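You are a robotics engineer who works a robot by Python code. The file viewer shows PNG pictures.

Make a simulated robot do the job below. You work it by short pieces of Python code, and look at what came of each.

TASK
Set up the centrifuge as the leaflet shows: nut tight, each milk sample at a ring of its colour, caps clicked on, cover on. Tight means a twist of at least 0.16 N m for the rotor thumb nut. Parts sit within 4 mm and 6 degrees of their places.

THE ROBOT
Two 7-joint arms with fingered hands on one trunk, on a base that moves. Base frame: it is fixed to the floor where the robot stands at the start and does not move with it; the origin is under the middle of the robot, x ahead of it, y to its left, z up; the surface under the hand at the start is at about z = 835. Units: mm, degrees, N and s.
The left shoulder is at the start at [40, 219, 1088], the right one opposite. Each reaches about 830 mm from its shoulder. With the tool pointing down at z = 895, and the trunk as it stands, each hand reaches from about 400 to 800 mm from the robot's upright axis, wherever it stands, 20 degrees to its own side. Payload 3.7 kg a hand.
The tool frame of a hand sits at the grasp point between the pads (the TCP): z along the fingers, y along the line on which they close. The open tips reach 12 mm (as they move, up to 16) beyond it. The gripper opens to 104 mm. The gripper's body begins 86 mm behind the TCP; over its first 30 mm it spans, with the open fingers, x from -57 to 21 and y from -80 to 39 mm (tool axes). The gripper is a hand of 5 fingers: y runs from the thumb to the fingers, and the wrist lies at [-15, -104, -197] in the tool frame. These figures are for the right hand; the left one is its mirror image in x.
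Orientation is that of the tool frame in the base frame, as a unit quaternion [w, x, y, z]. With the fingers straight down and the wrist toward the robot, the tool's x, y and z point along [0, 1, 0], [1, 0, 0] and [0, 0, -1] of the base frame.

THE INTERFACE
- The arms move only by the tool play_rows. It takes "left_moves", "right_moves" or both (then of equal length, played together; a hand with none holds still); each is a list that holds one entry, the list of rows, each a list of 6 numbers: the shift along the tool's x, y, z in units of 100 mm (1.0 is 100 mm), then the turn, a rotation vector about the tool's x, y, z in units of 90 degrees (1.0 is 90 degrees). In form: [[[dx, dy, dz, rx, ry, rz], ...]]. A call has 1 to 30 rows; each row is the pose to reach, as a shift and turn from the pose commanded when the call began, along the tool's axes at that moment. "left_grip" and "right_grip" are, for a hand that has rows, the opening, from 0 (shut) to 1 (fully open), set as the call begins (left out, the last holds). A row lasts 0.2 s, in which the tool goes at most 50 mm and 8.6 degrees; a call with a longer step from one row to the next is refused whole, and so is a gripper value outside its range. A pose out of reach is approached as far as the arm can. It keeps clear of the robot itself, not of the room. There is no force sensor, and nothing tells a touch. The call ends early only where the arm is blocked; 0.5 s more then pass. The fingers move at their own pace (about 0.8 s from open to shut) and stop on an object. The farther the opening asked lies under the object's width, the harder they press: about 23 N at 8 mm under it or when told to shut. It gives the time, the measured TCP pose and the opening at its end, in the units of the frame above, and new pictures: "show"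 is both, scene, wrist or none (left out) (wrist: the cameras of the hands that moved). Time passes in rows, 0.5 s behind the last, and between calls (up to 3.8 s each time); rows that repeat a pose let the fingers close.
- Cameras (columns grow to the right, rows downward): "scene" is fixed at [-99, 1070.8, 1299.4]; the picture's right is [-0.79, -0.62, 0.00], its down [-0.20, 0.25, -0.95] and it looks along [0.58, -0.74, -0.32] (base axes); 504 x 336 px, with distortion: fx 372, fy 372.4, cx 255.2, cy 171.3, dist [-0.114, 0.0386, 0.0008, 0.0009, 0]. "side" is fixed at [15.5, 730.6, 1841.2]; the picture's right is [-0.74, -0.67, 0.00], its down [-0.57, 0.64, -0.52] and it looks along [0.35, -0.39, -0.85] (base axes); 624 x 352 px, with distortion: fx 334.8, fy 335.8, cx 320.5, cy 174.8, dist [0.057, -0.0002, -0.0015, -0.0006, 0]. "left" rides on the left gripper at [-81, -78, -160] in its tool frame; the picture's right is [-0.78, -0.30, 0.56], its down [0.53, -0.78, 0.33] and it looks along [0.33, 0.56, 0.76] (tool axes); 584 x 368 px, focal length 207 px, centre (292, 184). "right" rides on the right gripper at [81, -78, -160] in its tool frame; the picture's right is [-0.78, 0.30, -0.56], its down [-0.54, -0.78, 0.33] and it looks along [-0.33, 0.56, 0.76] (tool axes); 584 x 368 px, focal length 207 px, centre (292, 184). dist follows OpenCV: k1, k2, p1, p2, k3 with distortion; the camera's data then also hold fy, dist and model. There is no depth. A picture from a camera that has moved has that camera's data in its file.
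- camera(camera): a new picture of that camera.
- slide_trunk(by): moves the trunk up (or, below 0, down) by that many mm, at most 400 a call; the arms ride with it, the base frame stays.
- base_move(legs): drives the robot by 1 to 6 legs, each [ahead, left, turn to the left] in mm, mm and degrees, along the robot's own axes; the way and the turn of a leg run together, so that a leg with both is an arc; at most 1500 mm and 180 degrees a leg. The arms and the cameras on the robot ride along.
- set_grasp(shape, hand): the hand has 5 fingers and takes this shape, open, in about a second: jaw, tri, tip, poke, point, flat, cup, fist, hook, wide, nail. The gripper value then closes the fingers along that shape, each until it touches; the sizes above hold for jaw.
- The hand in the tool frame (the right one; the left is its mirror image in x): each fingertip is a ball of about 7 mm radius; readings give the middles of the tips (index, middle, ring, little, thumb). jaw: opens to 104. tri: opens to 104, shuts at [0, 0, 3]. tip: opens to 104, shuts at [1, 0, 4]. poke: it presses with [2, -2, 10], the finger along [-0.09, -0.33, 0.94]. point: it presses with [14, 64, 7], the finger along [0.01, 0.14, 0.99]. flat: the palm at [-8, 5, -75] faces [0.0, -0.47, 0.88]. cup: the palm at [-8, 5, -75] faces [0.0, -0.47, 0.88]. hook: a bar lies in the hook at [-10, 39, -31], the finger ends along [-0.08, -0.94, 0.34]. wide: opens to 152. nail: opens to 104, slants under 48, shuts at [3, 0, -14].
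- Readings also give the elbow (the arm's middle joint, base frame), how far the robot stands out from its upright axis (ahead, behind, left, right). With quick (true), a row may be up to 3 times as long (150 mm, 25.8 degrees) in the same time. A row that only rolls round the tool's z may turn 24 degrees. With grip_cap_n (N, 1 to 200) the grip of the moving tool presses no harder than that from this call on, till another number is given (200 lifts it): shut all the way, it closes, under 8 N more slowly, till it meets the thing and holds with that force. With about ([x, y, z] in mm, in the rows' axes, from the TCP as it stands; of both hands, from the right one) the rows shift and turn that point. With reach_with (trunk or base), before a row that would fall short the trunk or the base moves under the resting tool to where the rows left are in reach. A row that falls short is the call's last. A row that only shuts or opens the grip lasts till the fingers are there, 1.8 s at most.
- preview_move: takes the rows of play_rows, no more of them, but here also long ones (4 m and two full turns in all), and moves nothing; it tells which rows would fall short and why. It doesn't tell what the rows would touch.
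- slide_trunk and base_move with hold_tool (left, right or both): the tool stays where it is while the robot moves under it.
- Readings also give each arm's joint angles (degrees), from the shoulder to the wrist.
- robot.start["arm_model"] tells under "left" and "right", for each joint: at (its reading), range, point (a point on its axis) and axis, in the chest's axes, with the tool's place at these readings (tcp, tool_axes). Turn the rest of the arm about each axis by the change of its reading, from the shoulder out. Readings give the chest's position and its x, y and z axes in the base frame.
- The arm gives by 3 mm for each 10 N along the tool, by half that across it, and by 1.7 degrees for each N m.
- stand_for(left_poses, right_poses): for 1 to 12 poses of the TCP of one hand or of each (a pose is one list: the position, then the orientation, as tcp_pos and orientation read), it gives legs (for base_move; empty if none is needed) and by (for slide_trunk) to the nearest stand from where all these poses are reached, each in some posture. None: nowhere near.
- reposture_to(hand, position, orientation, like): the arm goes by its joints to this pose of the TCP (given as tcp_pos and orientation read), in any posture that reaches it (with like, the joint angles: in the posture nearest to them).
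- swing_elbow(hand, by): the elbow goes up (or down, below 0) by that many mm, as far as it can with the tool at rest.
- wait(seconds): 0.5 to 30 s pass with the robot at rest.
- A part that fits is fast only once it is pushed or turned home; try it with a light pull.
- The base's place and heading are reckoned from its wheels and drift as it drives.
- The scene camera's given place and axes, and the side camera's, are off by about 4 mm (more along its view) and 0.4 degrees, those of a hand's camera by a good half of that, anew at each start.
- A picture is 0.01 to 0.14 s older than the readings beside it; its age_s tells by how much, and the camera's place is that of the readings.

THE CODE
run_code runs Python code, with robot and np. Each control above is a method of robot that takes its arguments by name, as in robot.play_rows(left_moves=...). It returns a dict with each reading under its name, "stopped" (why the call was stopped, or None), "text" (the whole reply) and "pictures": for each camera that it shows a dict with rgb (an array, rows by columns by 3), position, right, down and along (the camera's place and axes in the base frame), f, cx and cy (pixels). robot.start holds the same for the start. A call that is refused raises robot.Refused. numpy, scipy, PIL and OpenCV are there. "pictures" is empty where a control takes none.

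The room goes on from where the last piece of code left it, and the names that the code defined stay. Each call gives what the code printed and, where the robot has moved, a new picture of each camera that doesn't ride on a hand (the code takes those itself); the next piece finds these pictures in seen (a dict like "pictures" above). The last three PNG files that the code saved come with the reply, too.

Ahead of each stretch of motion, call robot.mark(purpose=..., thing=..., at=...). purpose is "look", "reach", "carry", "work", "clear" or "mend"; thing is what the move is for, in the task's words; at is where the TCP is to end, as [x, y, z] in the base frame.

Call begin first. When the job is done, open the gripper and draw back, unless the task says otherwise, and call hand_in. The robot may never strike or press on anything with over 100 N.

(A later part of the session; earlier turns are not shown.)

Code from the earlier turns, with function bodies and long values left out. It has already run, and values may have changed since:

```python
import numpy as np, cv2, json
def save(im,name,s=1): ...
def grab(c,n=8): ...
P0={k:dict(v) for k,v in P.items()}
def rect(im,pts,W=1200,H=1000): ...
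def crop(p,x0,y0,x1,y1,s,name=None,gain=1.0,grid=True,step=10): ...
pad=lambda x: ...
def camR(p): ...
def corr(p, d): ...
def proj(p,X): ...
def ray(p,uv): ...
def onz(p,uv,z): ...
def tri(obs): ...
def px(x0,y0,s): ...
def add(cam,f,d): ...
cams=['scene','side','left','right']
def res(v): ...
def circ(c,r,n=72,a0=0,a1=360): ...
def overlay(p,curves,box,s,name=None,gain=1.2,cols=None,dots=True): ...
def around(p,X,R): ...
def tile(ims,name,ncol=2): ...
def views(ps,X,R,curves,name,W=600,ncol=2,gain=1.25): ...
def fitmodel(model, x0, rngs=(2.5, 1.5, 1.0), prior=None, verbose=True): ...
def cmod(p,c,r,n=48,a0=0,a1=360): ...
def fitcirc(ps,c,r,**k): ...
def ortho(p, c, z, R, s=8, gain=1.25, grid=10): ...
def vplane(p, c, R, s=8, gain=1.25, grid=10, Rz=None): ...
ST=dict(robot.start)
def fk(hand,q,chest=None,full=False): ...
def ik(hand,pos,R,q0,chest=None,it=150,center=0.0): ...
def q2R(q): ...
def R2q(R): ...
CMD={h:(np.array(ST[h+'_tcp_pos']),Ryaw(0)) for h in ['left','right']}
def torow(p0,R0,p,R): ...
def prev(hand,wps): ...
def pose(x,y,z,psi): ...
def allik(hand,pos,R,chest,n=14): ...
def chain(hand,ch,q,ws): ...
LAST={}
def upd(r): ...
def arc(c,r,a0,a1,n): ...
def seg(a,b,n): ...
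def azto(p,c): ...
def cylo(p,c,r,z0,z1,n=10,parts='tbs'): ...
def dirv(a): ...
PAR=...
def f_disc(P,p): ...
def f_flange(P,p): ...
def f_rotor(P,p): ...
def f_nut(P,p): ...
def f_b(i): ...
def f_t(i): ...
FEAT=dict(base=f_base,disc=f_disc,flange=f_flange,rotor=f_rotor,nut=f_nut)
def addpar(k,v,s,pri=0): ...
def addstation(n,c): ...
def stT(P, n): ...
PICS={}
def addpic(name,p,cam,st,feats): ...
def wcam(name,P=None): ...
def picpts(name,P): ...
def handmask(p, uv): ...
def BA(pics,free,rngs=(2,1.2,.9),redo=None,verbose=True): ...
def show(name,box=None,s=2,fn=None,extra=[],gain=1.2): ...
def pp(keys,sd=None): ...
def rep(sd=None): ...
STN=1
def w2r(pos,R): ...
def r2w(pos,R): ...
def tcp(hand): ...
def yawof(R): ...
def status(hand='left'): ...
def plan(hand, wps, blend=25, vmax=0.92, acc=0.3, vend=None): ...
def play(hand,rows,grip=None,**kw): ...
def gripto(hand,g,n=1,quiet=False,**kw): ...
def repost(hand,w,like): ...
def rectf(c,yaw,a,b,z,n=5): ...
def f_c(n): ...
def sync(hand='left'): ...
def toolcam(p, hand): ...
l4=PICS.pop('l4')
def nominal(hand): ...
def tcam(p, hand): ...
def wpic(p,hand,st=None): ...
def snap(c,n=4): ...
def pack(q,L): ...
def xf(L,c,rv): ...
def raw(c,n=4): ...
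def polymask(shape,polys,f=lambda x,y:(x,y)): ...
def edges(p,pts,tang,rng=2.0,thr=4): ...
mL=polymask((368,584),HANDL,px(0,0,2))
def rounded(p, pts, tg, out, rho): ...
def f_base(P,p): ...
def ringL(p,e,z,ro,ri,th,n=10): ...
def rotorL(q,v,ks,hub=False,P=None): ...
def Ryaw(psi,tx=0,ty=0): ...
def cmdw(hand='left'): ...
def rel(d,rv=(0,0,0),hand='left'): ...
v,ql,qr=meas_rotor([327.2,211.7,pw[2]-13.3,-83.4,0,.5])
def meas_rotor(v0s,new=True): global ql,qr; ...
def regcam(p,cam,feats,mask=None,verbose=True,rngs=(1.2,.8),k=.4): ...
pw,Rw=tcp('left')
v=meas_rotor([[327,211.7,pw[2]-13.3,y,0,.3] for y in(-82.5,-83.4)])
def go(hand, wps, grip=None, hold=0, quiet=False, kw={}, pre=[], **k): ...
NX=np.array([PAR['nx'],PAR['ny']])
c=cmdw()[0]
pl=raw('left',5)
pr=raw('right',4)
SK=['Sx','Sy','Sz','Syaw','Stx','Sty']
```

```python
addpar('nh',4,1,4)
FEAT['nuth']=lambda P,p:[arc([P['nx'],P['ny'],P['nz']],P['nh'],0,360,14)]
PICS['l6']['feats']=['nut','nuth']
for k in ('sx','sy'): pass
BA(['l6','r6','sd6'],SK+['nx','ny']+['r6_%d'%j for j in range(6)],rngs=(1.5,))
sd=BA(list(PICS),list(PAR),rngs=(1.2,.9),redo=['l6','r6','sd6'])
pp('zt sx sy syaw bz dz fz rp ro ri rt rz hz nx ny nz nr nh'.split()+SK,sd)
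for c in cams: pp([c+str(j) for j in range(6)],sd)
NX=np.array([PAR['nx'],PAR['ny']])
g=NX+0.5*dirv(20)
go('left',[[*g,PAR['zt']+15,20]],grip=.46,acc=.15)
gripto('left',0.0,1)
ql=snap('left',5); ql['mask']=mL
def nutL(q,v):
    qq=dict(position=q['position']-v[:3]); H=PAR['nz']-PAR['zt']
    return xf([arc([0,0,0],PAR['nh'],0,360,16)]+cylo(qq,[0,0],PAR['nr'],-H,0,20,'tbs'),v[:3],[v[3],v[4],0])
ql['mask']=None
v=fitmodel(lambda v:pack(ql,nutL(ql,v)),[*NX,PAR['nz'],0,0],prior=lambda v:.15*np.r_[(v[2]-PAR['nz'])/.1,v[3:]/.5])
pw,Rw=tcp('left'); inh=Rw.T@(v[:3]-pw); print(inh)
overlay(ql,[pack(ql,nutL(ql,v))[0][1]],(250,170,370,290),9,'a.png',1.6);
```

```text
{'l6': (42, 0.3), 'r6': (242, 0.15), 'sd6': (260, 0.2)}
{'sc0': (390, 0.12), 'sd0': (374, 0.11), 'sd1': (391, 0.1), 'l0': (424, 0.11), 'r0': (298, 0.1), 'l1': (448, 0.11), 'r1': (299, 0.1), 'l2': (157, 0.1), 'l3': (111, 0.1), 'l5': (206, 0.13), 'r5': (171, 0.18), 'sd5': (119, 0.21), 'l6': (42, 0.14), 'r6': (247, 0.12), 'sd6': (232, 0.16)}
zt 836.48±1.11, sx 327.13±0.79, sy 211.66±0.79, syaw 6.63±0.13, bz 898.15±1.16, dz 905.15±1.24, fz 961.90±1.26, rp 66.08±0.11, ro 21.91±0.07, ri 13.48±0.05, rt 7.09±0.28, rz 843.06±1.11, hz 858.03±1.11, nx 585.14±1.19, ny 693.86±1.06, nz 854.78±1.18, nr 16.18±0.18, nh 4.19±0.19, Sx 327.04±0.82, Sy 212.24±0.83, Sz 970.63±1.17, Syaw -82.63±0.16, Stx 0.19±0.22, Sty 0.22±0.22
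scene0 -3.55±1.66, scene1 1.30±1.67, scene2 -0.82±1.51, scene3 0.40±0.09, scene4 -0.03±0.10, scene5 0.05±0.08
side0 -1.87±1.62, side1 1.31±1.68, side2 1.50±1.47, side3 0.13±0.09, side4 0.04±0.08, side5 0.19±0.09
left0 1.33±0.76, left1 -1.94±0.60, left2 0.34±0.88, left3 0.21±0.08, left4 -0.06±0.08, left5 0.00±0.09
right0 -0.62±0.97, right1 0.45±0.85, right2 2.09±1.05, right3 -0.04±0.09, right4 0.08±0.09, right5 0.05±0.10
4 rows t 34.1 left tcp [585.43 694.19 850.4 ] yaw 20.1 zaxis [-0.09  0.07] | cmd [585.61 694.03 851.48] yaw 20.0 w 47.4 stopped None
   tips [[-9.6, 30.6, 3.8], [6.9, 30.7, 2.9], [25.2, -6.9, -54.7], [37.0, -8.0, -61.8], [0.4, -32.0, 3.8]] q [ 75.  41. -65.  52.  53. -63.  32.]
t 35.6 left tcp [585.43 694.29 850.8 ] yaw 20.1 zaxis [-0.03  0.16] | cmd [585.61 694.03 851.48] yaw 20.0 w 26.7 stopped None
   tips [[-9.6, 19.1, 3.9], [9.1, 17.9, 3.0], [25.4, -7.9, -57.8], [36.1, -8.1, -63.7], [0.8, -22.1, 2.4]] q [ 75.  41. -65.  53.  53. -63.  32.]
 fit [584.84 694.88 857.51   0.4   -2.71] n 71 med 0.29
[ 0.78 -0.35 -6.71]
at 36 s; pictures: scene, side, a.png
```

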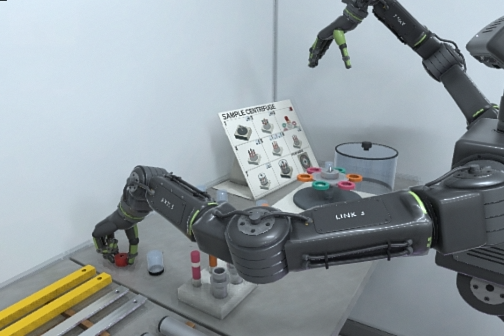

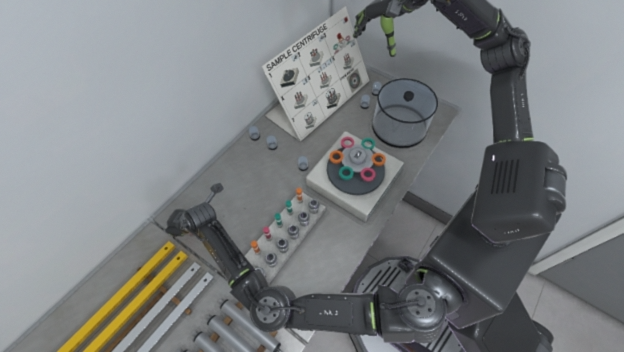

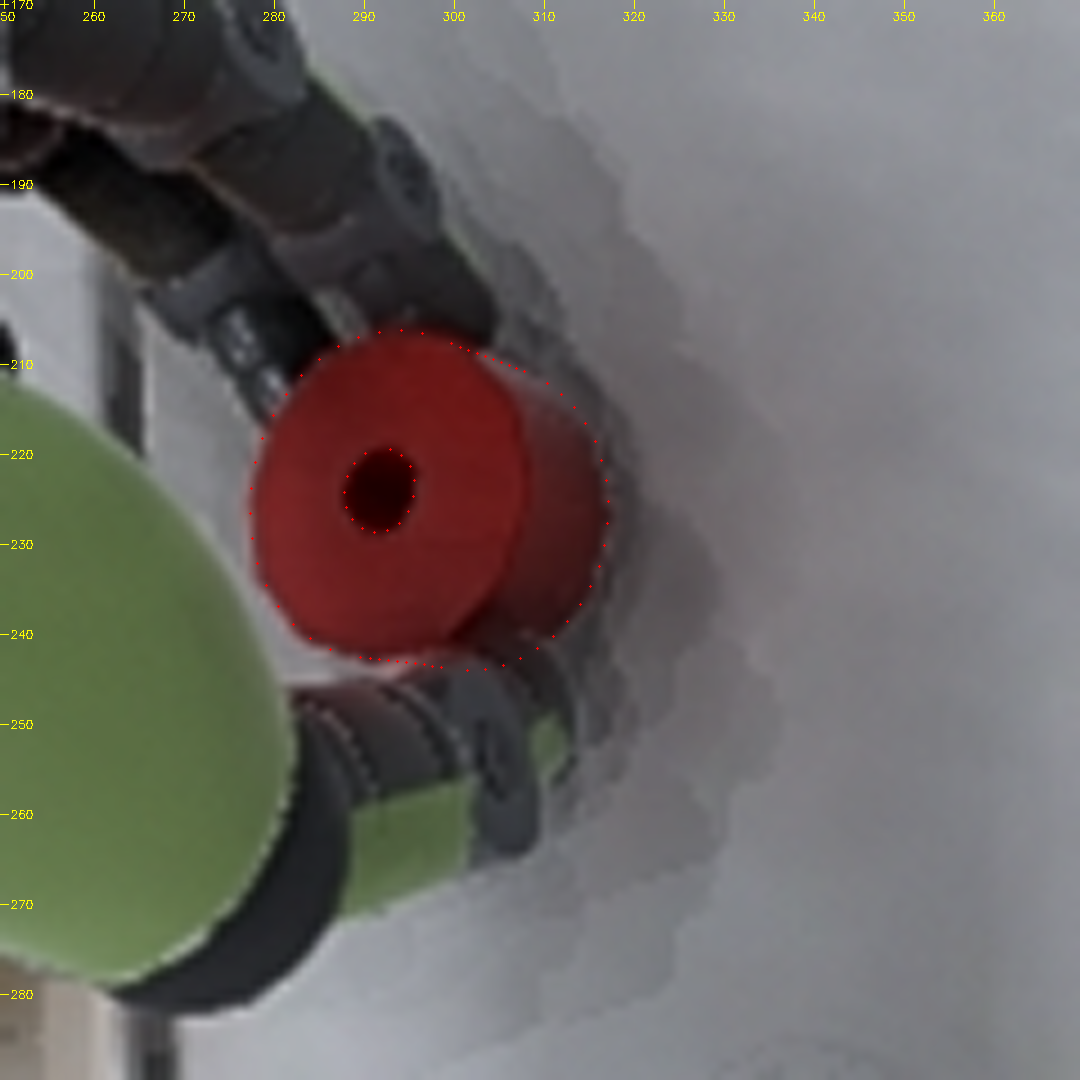

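```python
def gfit(model,x0,sig,mu=None,rngs=(2,1.2,.9),verbose=True,thr=6,sp=.5):
    x=np.array(x0,float); mu=x.copy() if mu is None else np.array(mu,float); sig=np.array(sig,float)
    for rg in rngs:
        E=[edges(p,pts,tg,rg,thr) for p,pts,tg in model(x)]
        f=lambda v:np.concatenate([((proj(p,pts)-e)*n).sum(1)[ok] for (p,pts,tg),(e,n,ok) in zip(model(v),E)])
        for it in range(4):
            r0=f(x); J=np.stack([(f(x+1e-3*np.eye(len(x))[j])-r0)/1e-3 for j in range(len(x))],1)
            w=1/(1+(r0/(.3*max(1,rg)))**2)/sp**2; Hm=J.T@(J*w[:,None])+np.diag(1/sig**2)
            x=x-np.linalg.solve(Hm,J.T@(w*r0)+(x-mu)/sig**2)
    r0=f(x); gfit.sd=np.sqrt(np.diag(np.linalg.inv(Hm))); gfit.score=int((np.abs(r0)<.35).sum())
    if verbose: print(' gfit',x,'±',gfit.sd,'n',len(r0),'good',gfit.score,'med %.2f'%np.median(np.abs(r0)))
    return x
def nutM(q,v):
    # v: x,y,ztop,H,r
    return pack(q,[arc([v[0],v[1],v[2]],4.1,0,360,20)]+cylo(q,v[:2],v[4],v[2]-v[3],v[2],16,'tbn'))
q6=wcam('l6')
for q in (q6,ql):
    v=gfit(lambda v:nutM(q,[v[0],v[1],836+v[2],v[2],v[3]]),[*NX,20,16.5],[5,5,5,2])
def circum(t):
    t=np.array(t)[[0,1,4]][:,:2]; A=2*(t[1:]-t[0]); b=(t[1:]**2).sum(1)-(t[0]**2).sum(); c=np.linalg.solve(A,b); return c,np.linalg.norm(t[0]-c)
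print(circum(LAST['left_fingertips']))
NH,NR=v[2],v[3]
inh=Rw.T@(np.r_[v[:2],836+NH]-pw); print(inh)
overlay(ql,[nutM(ql,[v[0],v[1],836+v[2],v[2],v[3]])[0][1]],(250,170,370,290),9,'a.png',1.6);
```

```text
gfit [585.37 694.32  17.9   16.63] ± [0.16 0.3  0.6  0.15] n 66 good 56 med 0.19
 gfit [584.3  693.51  23.32  16.24] ± [0.2  0.39 0.61 0.14] n 60 good 44 med 0.18
(array([-1.49, -0.76]), np.float64(21.457657783873664))
[-0.31 -1.32 -8.52]
at 36 s; pictures: a.png
```

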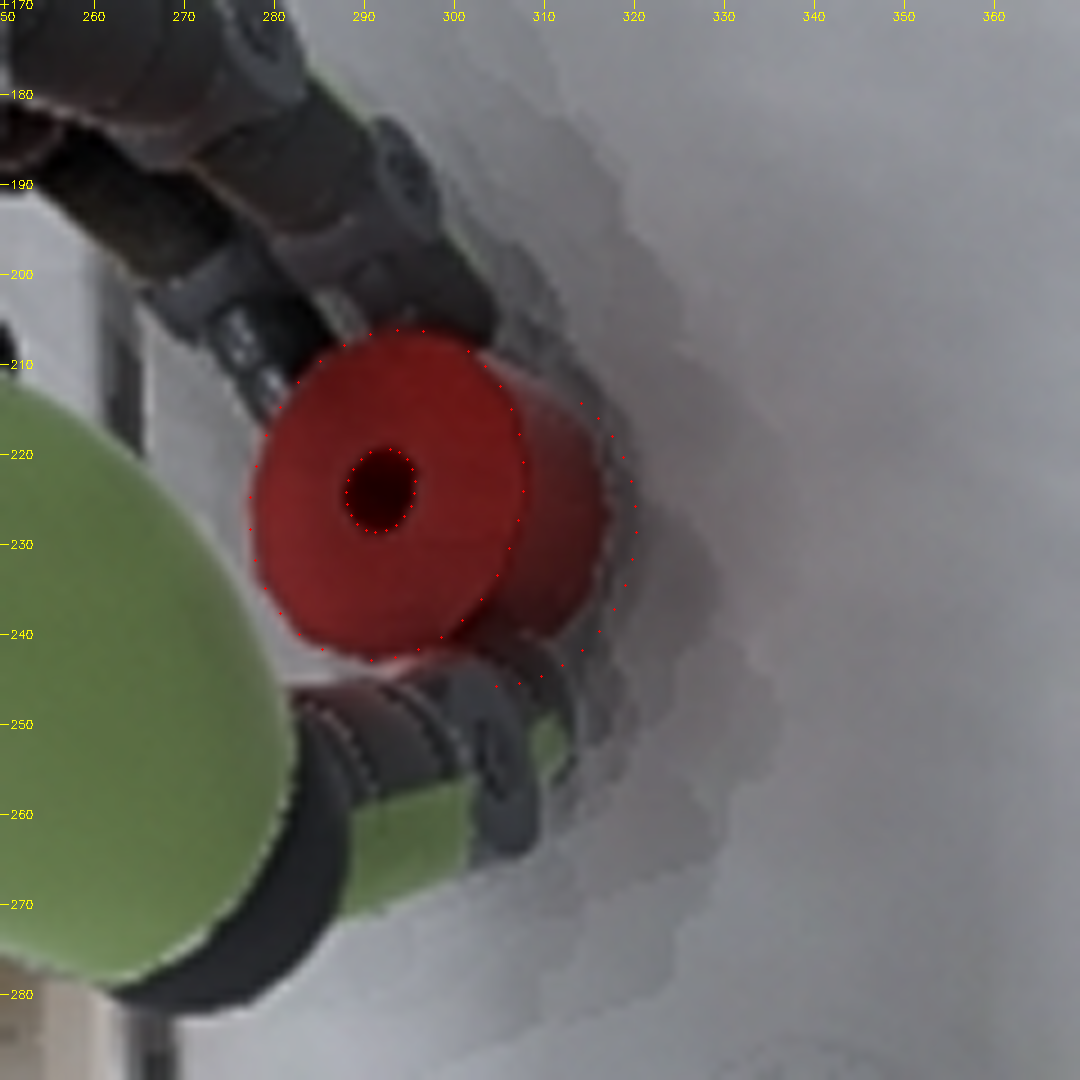

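```python
def chroma(q):
    im=q['rgb'].astype(np.float32); s=im.sum(-1,keepdims=True)+40
    q=dict(q); q['rgb']=(im-im.mean(-1,keepdims=True))/s*500; return q
def lin(q):
    im=(q['rgb'].astype(np.float32)/255)**2.2*255
    q=dict(q); q['rgb']=(im-im.mean(-1,keepdims=True))*4; return q
def nutM(q,v,parts='tb',hole=True):
    return pack(q,([arc([v[0],v[1],v[2]],4.1,0,360,20)] if hole else [])+cylo(q,v[:2],v[4],v[2]-v[3],v[2],16,parts))
for f in (chroma,):
  for q in (q6,ql):
    qc=f(q)
    v=gfit(lambda v:nutM(qc,[v[0],v[1],836+v[2],v[2],v[3]],hole=False)+pack(q,[arc([v[0],v[1],836+v[2]],4.1,0,360,20)]),[585.4,694.8,19,16.5],[5,5,5,2])
qs=snap('scene',4); q0=wcam('sc0')
b=(108,244,138,274)
tile([overlay(q0,[nutM(q0,[585.3,694.3,854,18,16.6])[0][1]],b,20),overlay(qs,[nutM(qs,[585.3,694.3,854,18,16.6])[0][1]],b,20),overlay(q6,[nutM(q6,[585.3,694.3,854,18,16.6])[0][1]],(290,205,340,255),12,None,1.6),overlay(ql,[nutM(ql,[v[0],v[1],836+v[2],v[2],v[3]])[0][1]],(272,200,322,250),12,None,1.6)],'a.png')
print(Rw.T@(np.r_[v[:2],836+v[2]]-pw))
```

```text
gfit [585.27 694.19  18.11  16.24] ± [0.18 0.33 0.77 0.22] n 52 good 50 med 0.11
 gfit [585.79 697.2   17.94  16.21] ± [0.19 0.33 0.65 0.24] n 48 good 42 med 0.14
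[ 2.62  1.34 -3.13]
at 36 s; pictures: a.png
```

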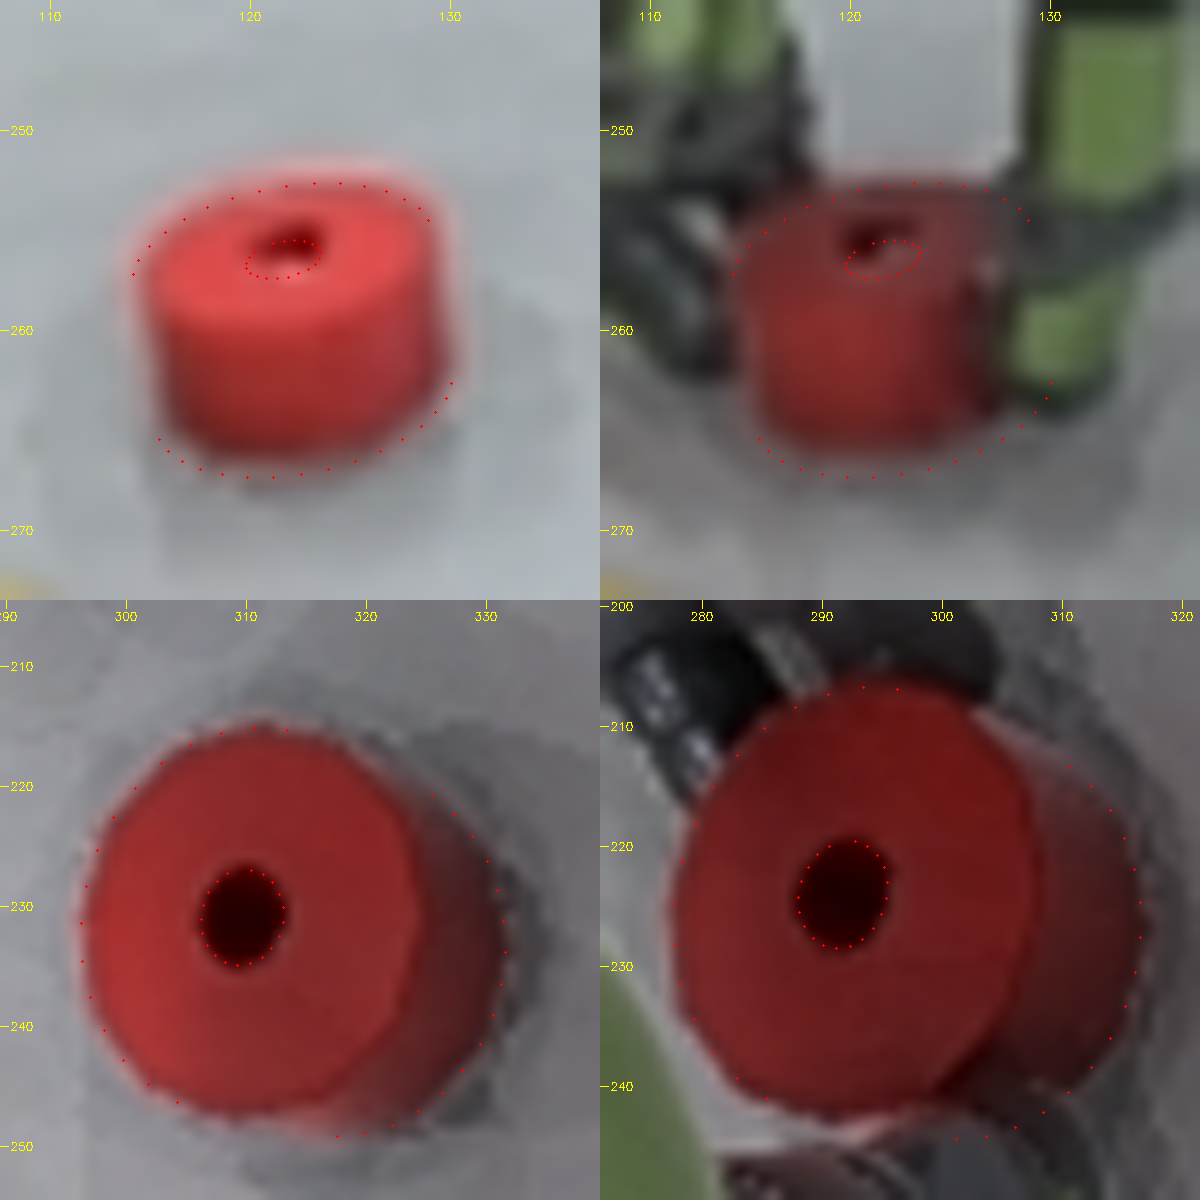

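```python
inh=np.array([.6,-.5,-6.8])
STUD=np.array([327.15,211.9])
g=STUD-(Ryaw(20)@inh)[:2]
robot.mark(purpose='carry',thing='rotor thumb nut',at=[*map(float,g),998.])
c=cmdw()[0]
go('left',[[c[0],c[1],930,20],[500,540,1040,20],[*g,1050,20],[*g,1019,20]],blend=[30,80,25],hold=1)
mN=polymask((368,584),[[(0,470),(180,470),(350,350),(440,290),(500,295),(560,315),(615,385),(645,440),(640,520),(580,570),(540,585),(440,550),(400,640),(340,736),(0,736)]],px(0,0,2))
ql=regcam(raw('left',5),'left',['seated','base'],mN)
qs=snap('scene',4);qd=snap('side',3);qr=snap('right',3)
pw,Rw=tcp('left'); c=pw+Rw@inh
overlay(ql,[pack(ql,FEAT['seated'](PAR,ql))[0][1],nutM(ql,[*c,18,16.3])[0][1],circ([*STUD,1000],3.5,12)],(230,130,430,330),5.5,'a.png',1.4)
views([qs,qd,qr],[*STUD,1000],70,[pack(qs,FEAT['seated'](PAR,qs))[0][1],circ(c,16.3,24),circ(c-[0,0,18],16.3,24)],'b.png')
```

```text
19 rows t 40.6 left tcp [ 328.17  212.49 1018.6 ] yaw 20.1 zaxis [-0.06  0.32] | cmd [ 327.83  211.51 1019.  ] yaw 20.0 w 24.1 stopped None
   tips [[-9.2, 18.4, 4.1], [9.5, 18.0, 2.9], [24.9, -4.6, -66.4], [37.2, -4.9, -70.9], [-0.2, -21.5, 3.5]] q [ 117.    1.  -92.   96.   83. -101.  112.]
 reg left [ 0.34  0.06  0.14 -0.09  0.    0.07] 179 0.17
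at 41 s; pictures: scene, side, a.png, b.png
```

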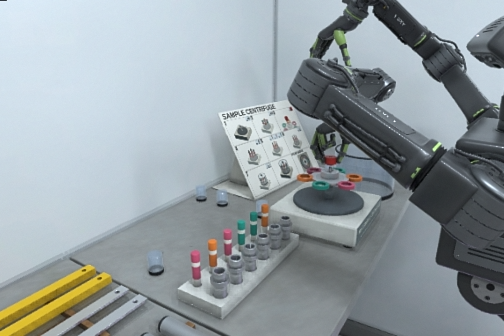

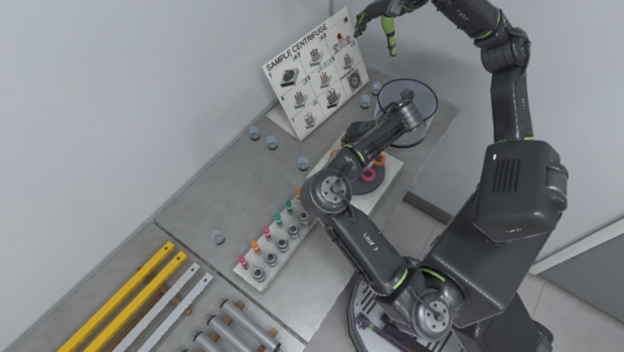

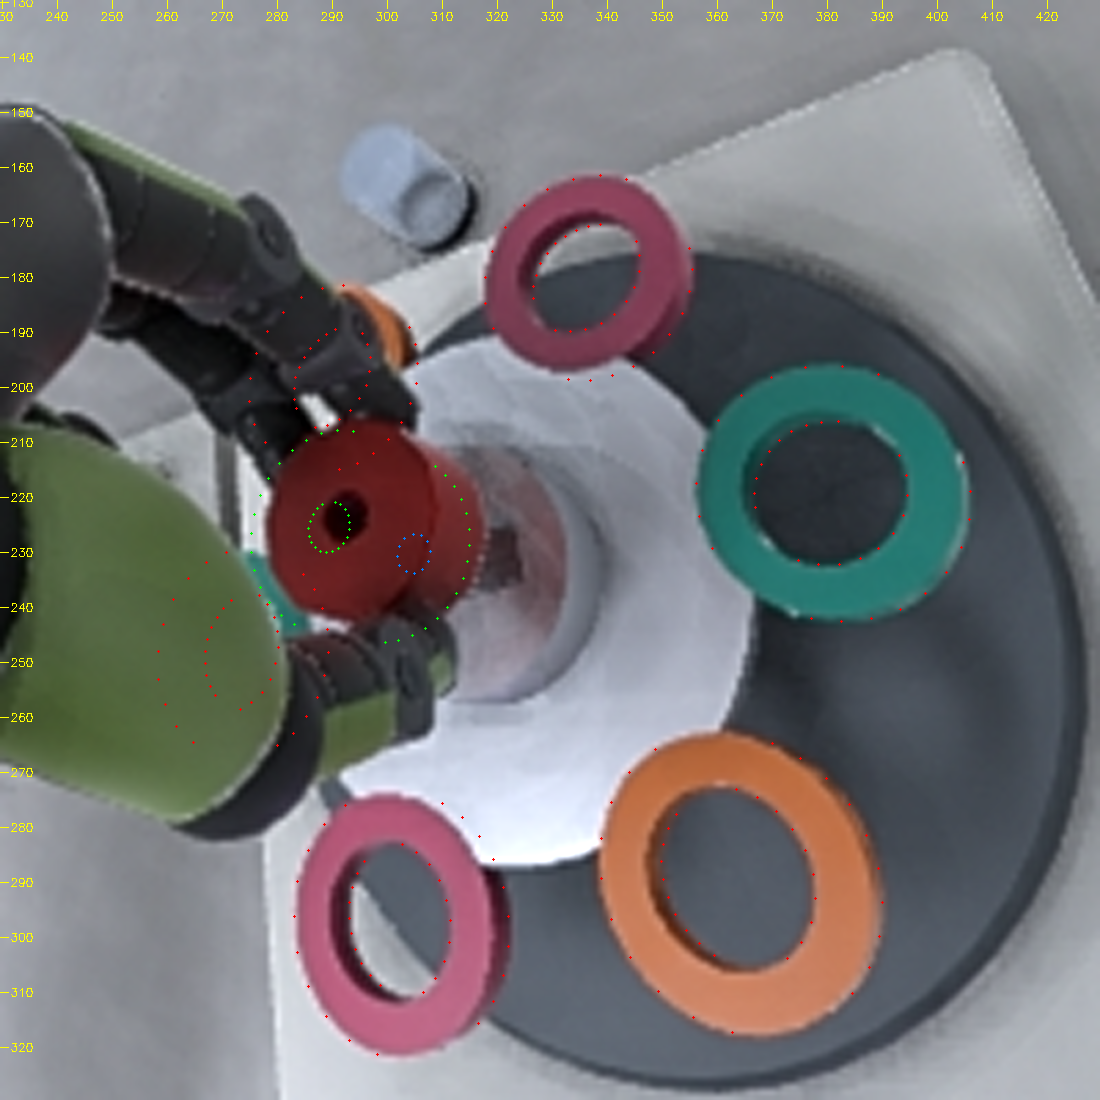

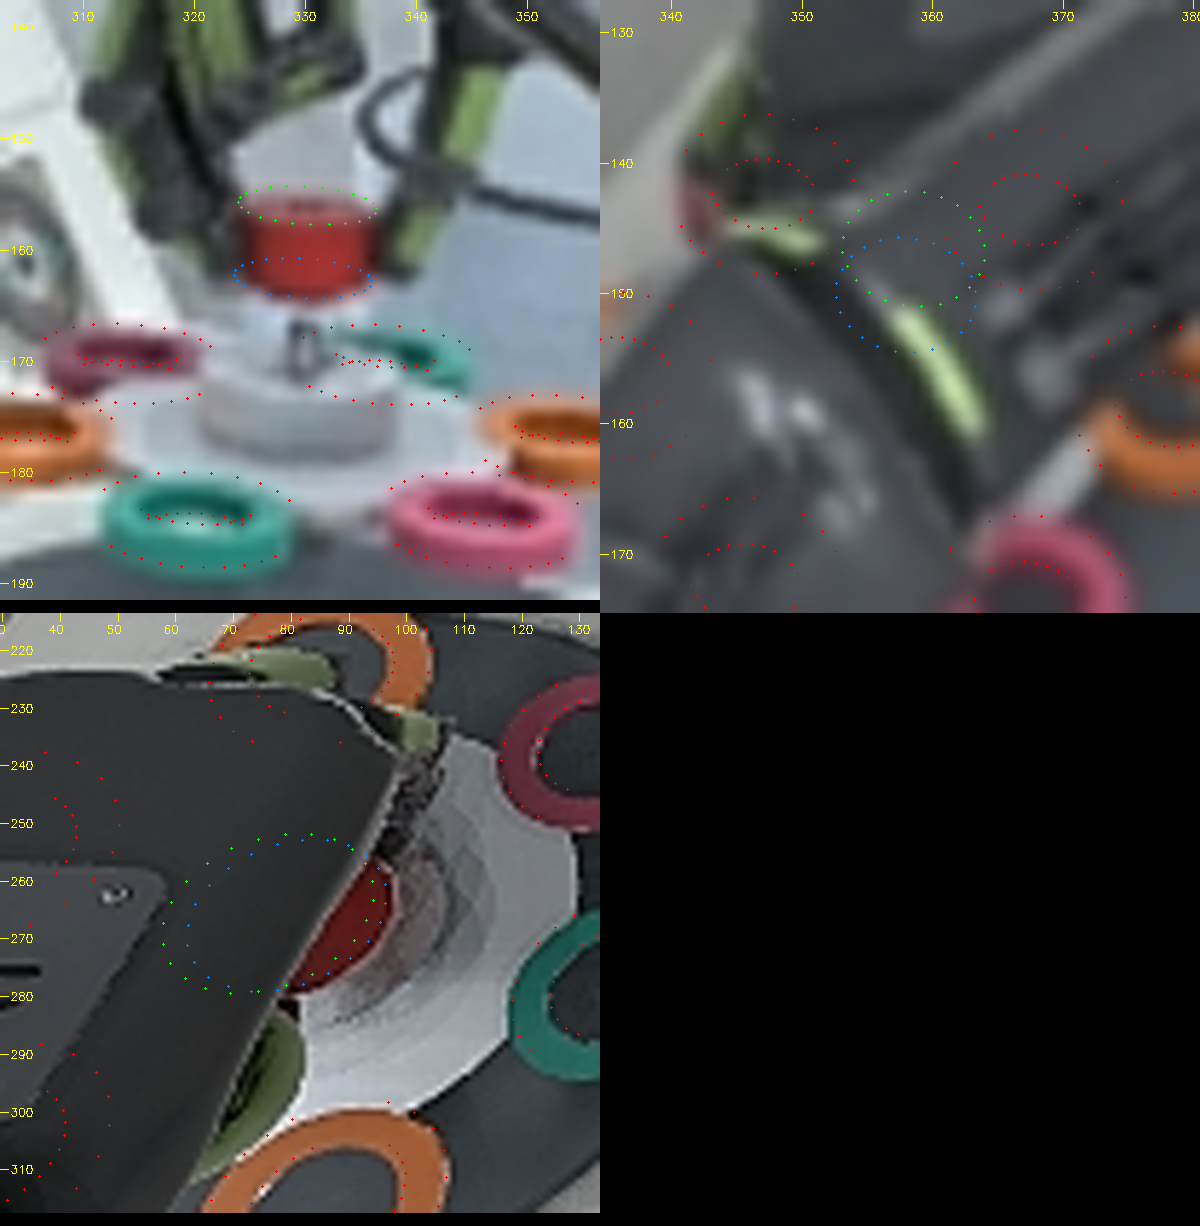

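```python
def regshift(q,L,sig=.3):
    # rotate a fixed camera slightly so that features L(q) fit
    f=lambda d:corr(q,[0,0,0,d[0],d[1],0])
    d=gfit(lambda d:pack(f(d),L),[0,0],[sig,sig],rngs=(1.5,1)); qq=f(d); return qq
SV=lambda:np.array([PAR[k] for k in SK])
def ringouter(q,ks):
    v=SV();L=[]
    for k in ks:
        e=v[:2]+PAR['rp']*dirv(v[3]+60*k); L+=cylo(q,e,PAR['ro'],v[2]-PAR['rt'],v[2],12,'tb')
    return L
qs2=regshift(chroma(qs),ringouter(qs,[2,3,4,5]))
mR2=polymask((368,584),[[(0,220),(90,220),(106,230),(106,245),(96,256),(79,280),(84,290),(66,312),(40,368),(0,368)]])
qr2=regcam(raw('right',3),'right',['seated','base'],mR2)
qlc=chroma(ql);qlc['mask']=None;qlh=dict(ql);qlh['mask']=None;qrc=chroma(qr2)
def nutL(q,v,parts,hole=False):
    qq=dict(position=q['position']-v[:3])
    return pack(q,xf(([arc([0,0,0],4.1,0,360,16)] if hole else [])+cylo(qq,[0,0],16.3,-18,0,16,parts),v[:3],[v[3],v[4],0]))
v=gfit(lambda v:nutL(qlc,v,'tb')+nutL(qlh,v,'',True)+nutL(qs2,v,'tbs')+nutL(qrc,v,'b'),[c[0]+1,c[1]-2,c[2],0,0],[4,4,4,3,3],rngs=(2.5,1.5,1))
print('inh',Rw.T@(v[:3]-pw))
ims=[overlay(q,[nutL(qq,v,pt,True)[0][1]],around(q,v[:3]-[0,0,9],30),600/(around(q,v[:3],30)[2]-around(q,v[:3],30)[0]),None,1.4) for q,qq,pt in [(ql,ql,'tb'),(dict(qs2,rgb=qs['rgb']),qs2,'tbs'),(qr2,qr2,'tb')]]
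ims.append(vplane(dict(qs2,rgb=qs['rgb']),[*STUD,1005],30,10,grid=5))
tile(ims,'a.png')
```

```text
gfit [0.05 0.04] ± [0.01 0.03] n 64 good 35 med 0.33
 reg right [ 0.02 -0.38  0.17  0.12  0.04  0.07] 156 0.19
 gfit [ 329.21  210.32 1024.19    4.34    2.42] ± [0.2  0.27 0.33 0.9  1.  ] n 83 good 49 med 0.27
inh [-2.36  0.24 -5.61]
at 41 s; pictures: a.png
```

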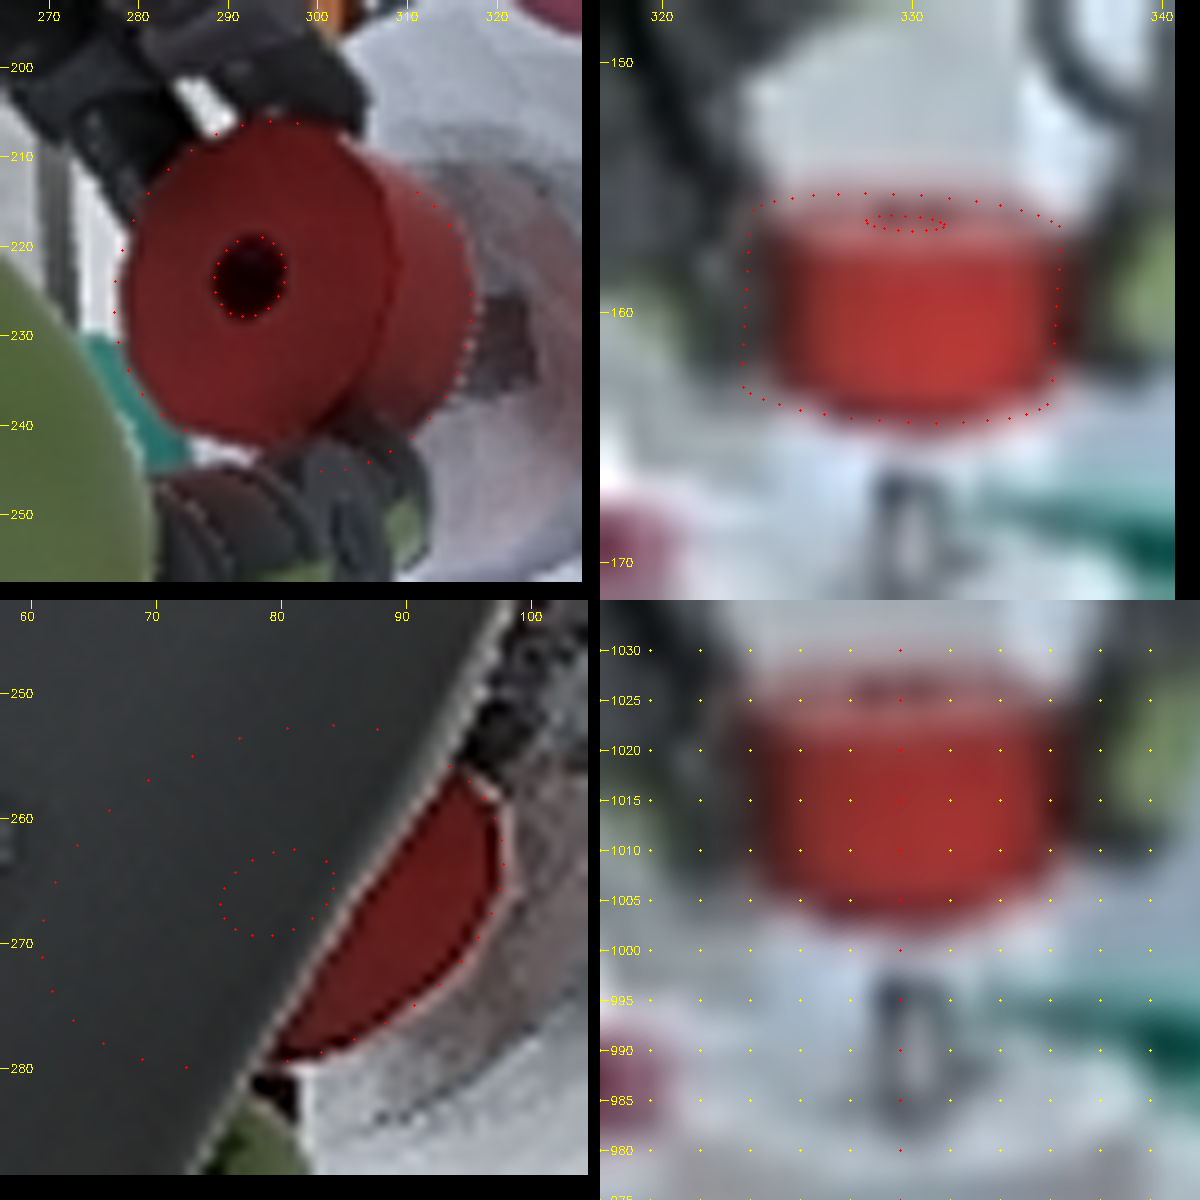

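```python
MOUNT={'left':(np.array([-80.7,-78.1,-159.5]),Ryaw(0).T@camR(P0['left']))}
l4=l4 if isinstance(l4,dict) else None
MOUNT['left']=(np.array([-80.7,-78.1,-159.5]),q2R(ST['left_orientation']).T@camR(P0['left']))
MOUNT['right']=(np.array([80.7,-78.1,-159.5]),q2R(ST['right_orientation']).T@camR(P0['right']))
def tcp_of(p,hand='left'):
    mp,mR_=MOUNT[hand]; R=camR(p)@mR_.T; return r2w(p['position']-R@mp,R)
for i in range(3):
    p=robot.camera(camera='left')['pictures']['left']; a,R=tcp_of(p); print(a,yawof(R),np.degrees(R[:2,2]))
pl=raw('left',5); ql=regcam(pl,'left',['seated','base'],mN); pw,Rw=tcp_of(pl)
qs=snap('scene',4); qs2=regshift(qs,ringouter(qs,[2,3,4,5]));qs3=chroma(qs2)
qr2=regcam(raw('right',3),'right',['seated','base'],mR2)
qlc=chroma(ql);qlc['mask']=None;qlh=dict(ql);qlh['mask']=None;qrc=chroma(qr2)
for tl in (.3,2):
    v=gfit(lambda v:nutL(qlc,v,'tb')+nutL(qlh,v,'',True)+nutL(qs3,v,'tbs')+nutL(qrc,v,'b'),[328.5,210.8,1024.5,0,0],[4,4,4,tl,tl],rngs=(2.5,1.5,1))
    print('inh',Rw.T@(v[:3]-pw))
ims=[overlay(q,[nutL(qq,v,pt,True)[0][1]],around(q,v[:3]-[0,0,9],30),600/(around(q,v[:3],30)[2]-around(q,v[:3],30)[0]),None,1.4) for q,qq,pt in [(ql,ql,'tb'),(dict(qs2,rgb=qs['rgb']),qs2,'tbs'),(qr2,qr2,'tb')]]
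ims.append(vplane(dict(qs2,rgb=qs['rgb']),[*STUD,1005],30,10,grid=5))
tile(ims,'a.png')
```

```text
[ 329.36  211.8  1019.92] 20.070252547956905 [-0.06  0.2 ]
[ 329.36  211.8  1019.92] 20.070252547956905 [-0.06  0.2 ]
[ 329.36  211.8  1019.92] 20.070252547956905 [-0.06  0.2 ]
 reg left [ 0.34  0.06  0.14 -0.09  0.    0.07] 178 0.17
 gfit [ 0.1  -0.01] ± [0.01 0.02] n 85 good 65 med 0.15
 reg right [ 0.02 -0.38  0.18  0.12  0.04  0.07] 156 0.19
 gfit [ 329.36  211.12 1023.29    0.07    0.03] ± [0.17 0.27 0.39 0.29 0.29] n 77 good 32 med 0.38
inh [-0.62 -0.24 -3.38]
 gfit [ 329.03  210.02 1024.72    4.27    1.72] ± [0.18 0.26 0.33 0.86 0.9 ] n 86 good 53 med 0.31
inh [-1.54 -0.92 -4.8 ]
at 41 s; pictures: a.png
```

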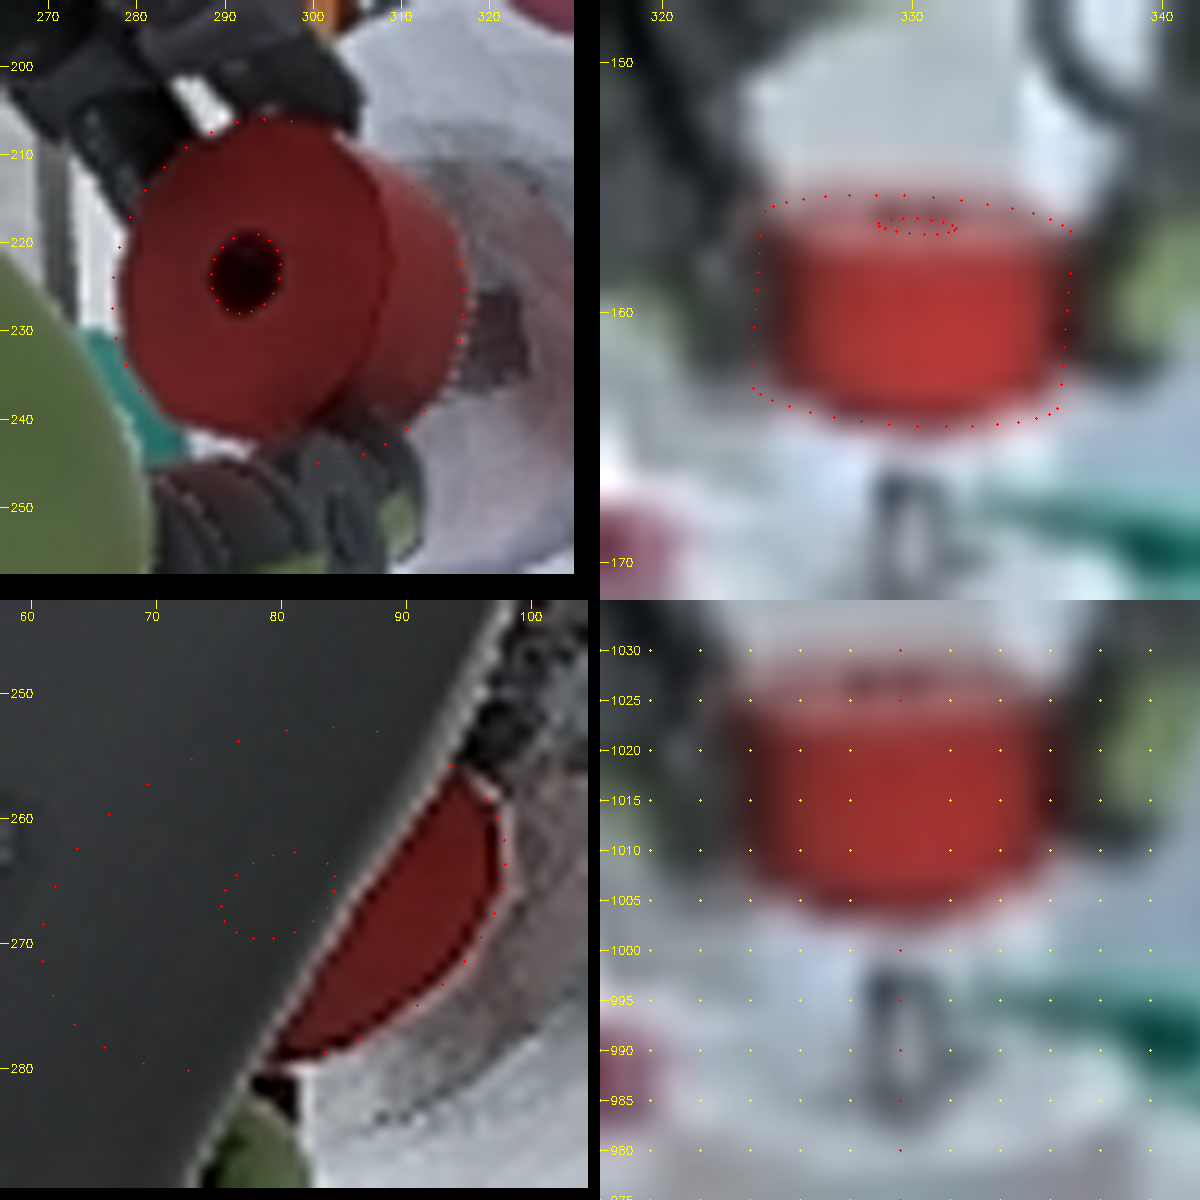

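```python
def rest(hand='left'):
    p=robot.camera(camera=hand)['pictures'][hand]; a,R=tcp_of(p,hand); cp,cR=cmdw(hand)
    print('   at rest',a,'yaw %.1f'%yawof(R),'minus cmd',a-cp); return a,R
go('left',[(rel([-1.35,.5,-3]),4),(rel([-1.35,.5,-14]),3.5)],acc=.1,blend=0)
pw,Rw=rest()
pl=raw('left',4); ql=regcam(pl,'left',['seated','base'],mN)
qs=snap('scene',3); qs2=regshift(qs,ringouter(qs,[2,3,4,5]))
tile([crop(ql,262,192,337,267,8,None,1.5),vplane(qs2,[*STUD,1005],30,10,grid=5)],'a.png')
```

```text
4 rows t 41.8 left tcp [ 326.57  213.29 1006.8 ] yaw 20.1 zaxis [0.04 0.25] | cmd [ 326.48  212.01 1005.  ] yaw 20.0 w 24.9 stopped None
   tips [[-7.7, 18.4, 3.6], [9.5, 18.0, 2.9], [24.9, -4.6, -66.4], [37.2, -4.9, -70.9], [1.7, -21.2, 3.0]] q [ 116.    1.  -94.   97.   82. -100.  114.]
   at rest [ 326.7   213.21 1007.51] yaw 20.2 minus cmd [0.22 1.2  2.51]
 reg left [ 0.46 -0.69  0.28  0.03  0.03  0.03] 187 0.16
 gfit [ 0.1  -0.01] ± [0.01 0.02] n 85 good 65 med 0.16
at 42 s; pictures: scene, side, a.png
```

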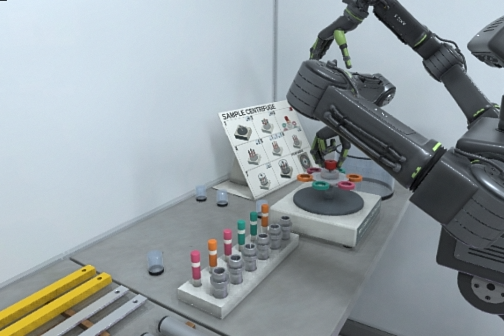

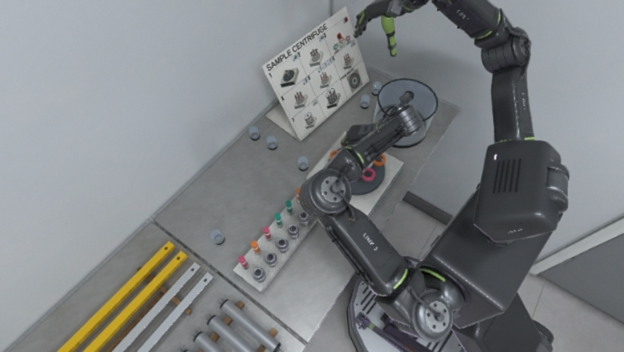

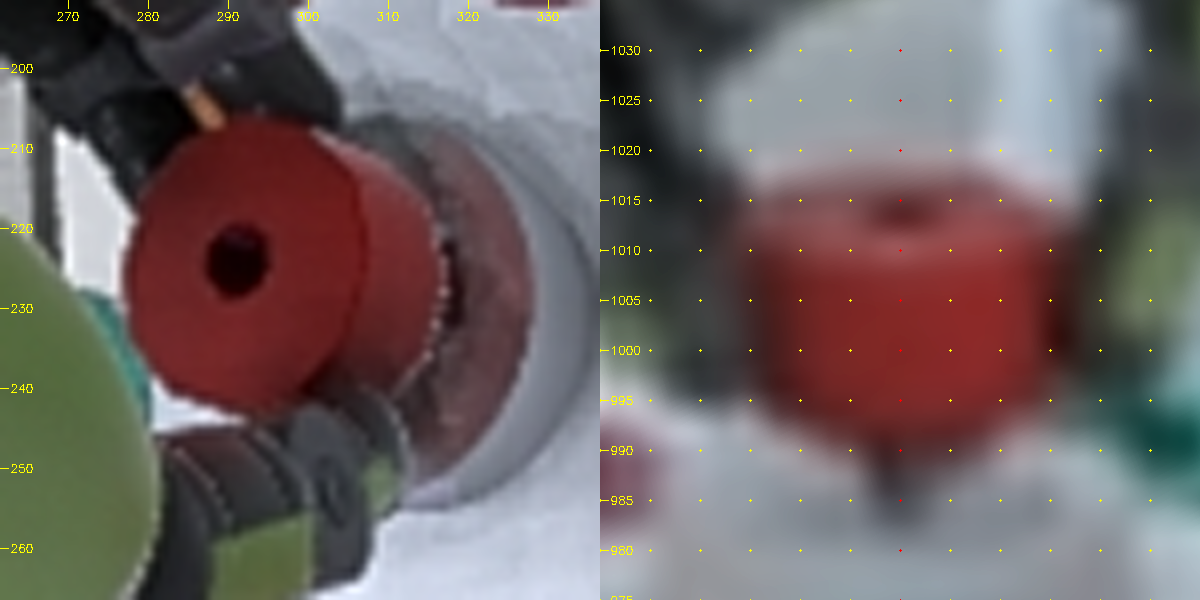

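```python
def turn(psi0,psi1,z0,z1,inh,grip=None,v=46,**k):
    n=max(1,int(abs(psi1-psi0)/15)); W=[]
    for t in np.linspace(0,1,n+1)[1:]:
        ps=psi0+(psi1-psi0)*t; g=STUD-(Ryaw(ps)@np.r_[inh[:2],0])[:2]; W.append(([*g,z0+(z1-z0)*t,ps],v))
    return go('left',W,grip=grip,blend=20,**k)
def nutlook(name='a.png',z=1005):
    global ql,qs2
    pw,Rw=rest()
    ql=snap('left',4); qs=snap('scene',3); qs2=corr(qs,[0,0,0,.1,-.01,0]); qd=snap('side',2)
    tile([crop(ql,262,192,337,267,8,None,1.5),vplane(qs2,[*STUD,z],30,10,grid=5)],name)
    return pw,Rw
robot.mark(purpose='work',thing='rotor thumb nut',at=[327.,212.,1000.])
inh=np.array([-1.2,-.2,0])
turn(20,-115,1005,1002.5,inh)
nutlook();
```

```text
20 rows t 46.2 left tcp [ 326.57  211.99 1005.4 ] yaw -114.8 zaxis [-0.3  -0.29] | cmd [ 328.15  211.21 1002.5 ] yaw -115.0 w 21.9 stopped None
   tips [[-9.2, 18.0, 4.2], [9.4, 17.4, 2.3], [24.9, -4.6, -66.4], [37.2, -4.9, -70.9], [-0.3, -21.3, 2.9]] q [ 94.  13. -73.  78. 117. -82. -46.]
   at rest [ 327.97  211.89 1006.27] yaw -114.9 minus cmd [-0.19  0.68  3.77]
at 46 s; pictures: scene, side, a.png
```

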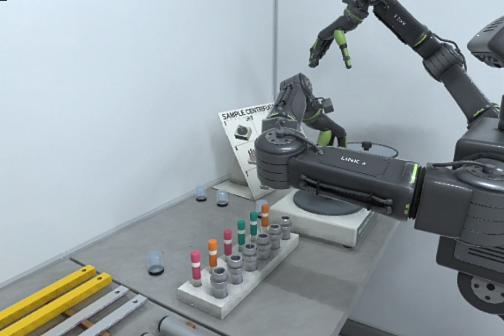

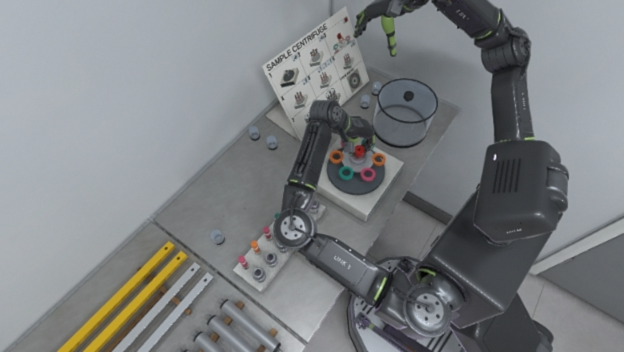

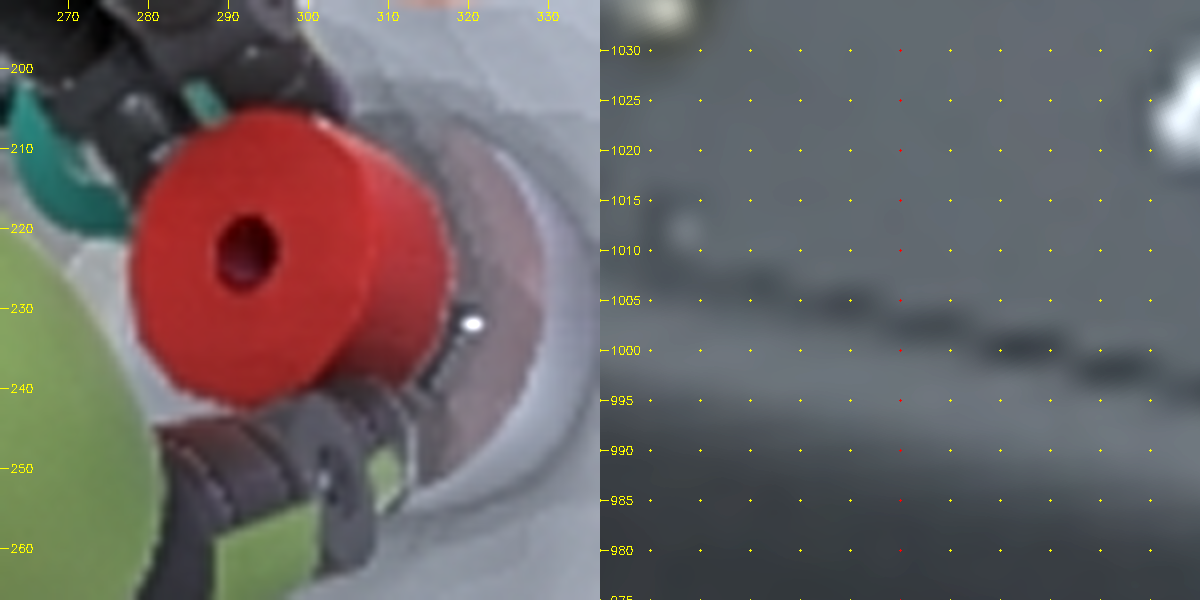

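```python
def nutz(p,z0=1012):
    q=regcam(p,'left',['seated'],mN,verbose=False); q['mask']=None
    best=None
    for z in (z0-3,z0,z0+3):
        v=gfit(lambda v:pack(q,[arc(v,4.1,0,360,24)]),[*STUD,z],[.3,.3,10],verbose=False)
        if best is None or gfit.score>best[0]: best=(gfit.score,v)
    print('   nut top',best[1],best[0]); return best[1][2]
nutz(raw('left',4))
nutz(pl)
def prevw(hand,wps):
    p0,R0=CMD[hand]
    rows=[torow(p0,R0,*w2r(w[:3],Ryaw(*w[3:]))) for w in wps]
    r=robot.preview_move(**{hand+'_moves':[rows]}); print(r['text'].split('\n')[0])
prevw('left',[[*STUD,1005,a] for a in (-125,-135,-145,-155,-165)])
prevw('left',[[*STUD,1005,a] for a in (-80,-40,0,20,30,40,50,60)])
```

```text
nut top [ 327.13  211.92 1011.6 ] 24
   nut top [ 327.05  211.93 1013.03] 24
every row is in reach
every row is in reach
at 46 s; pictures: scene, side
```

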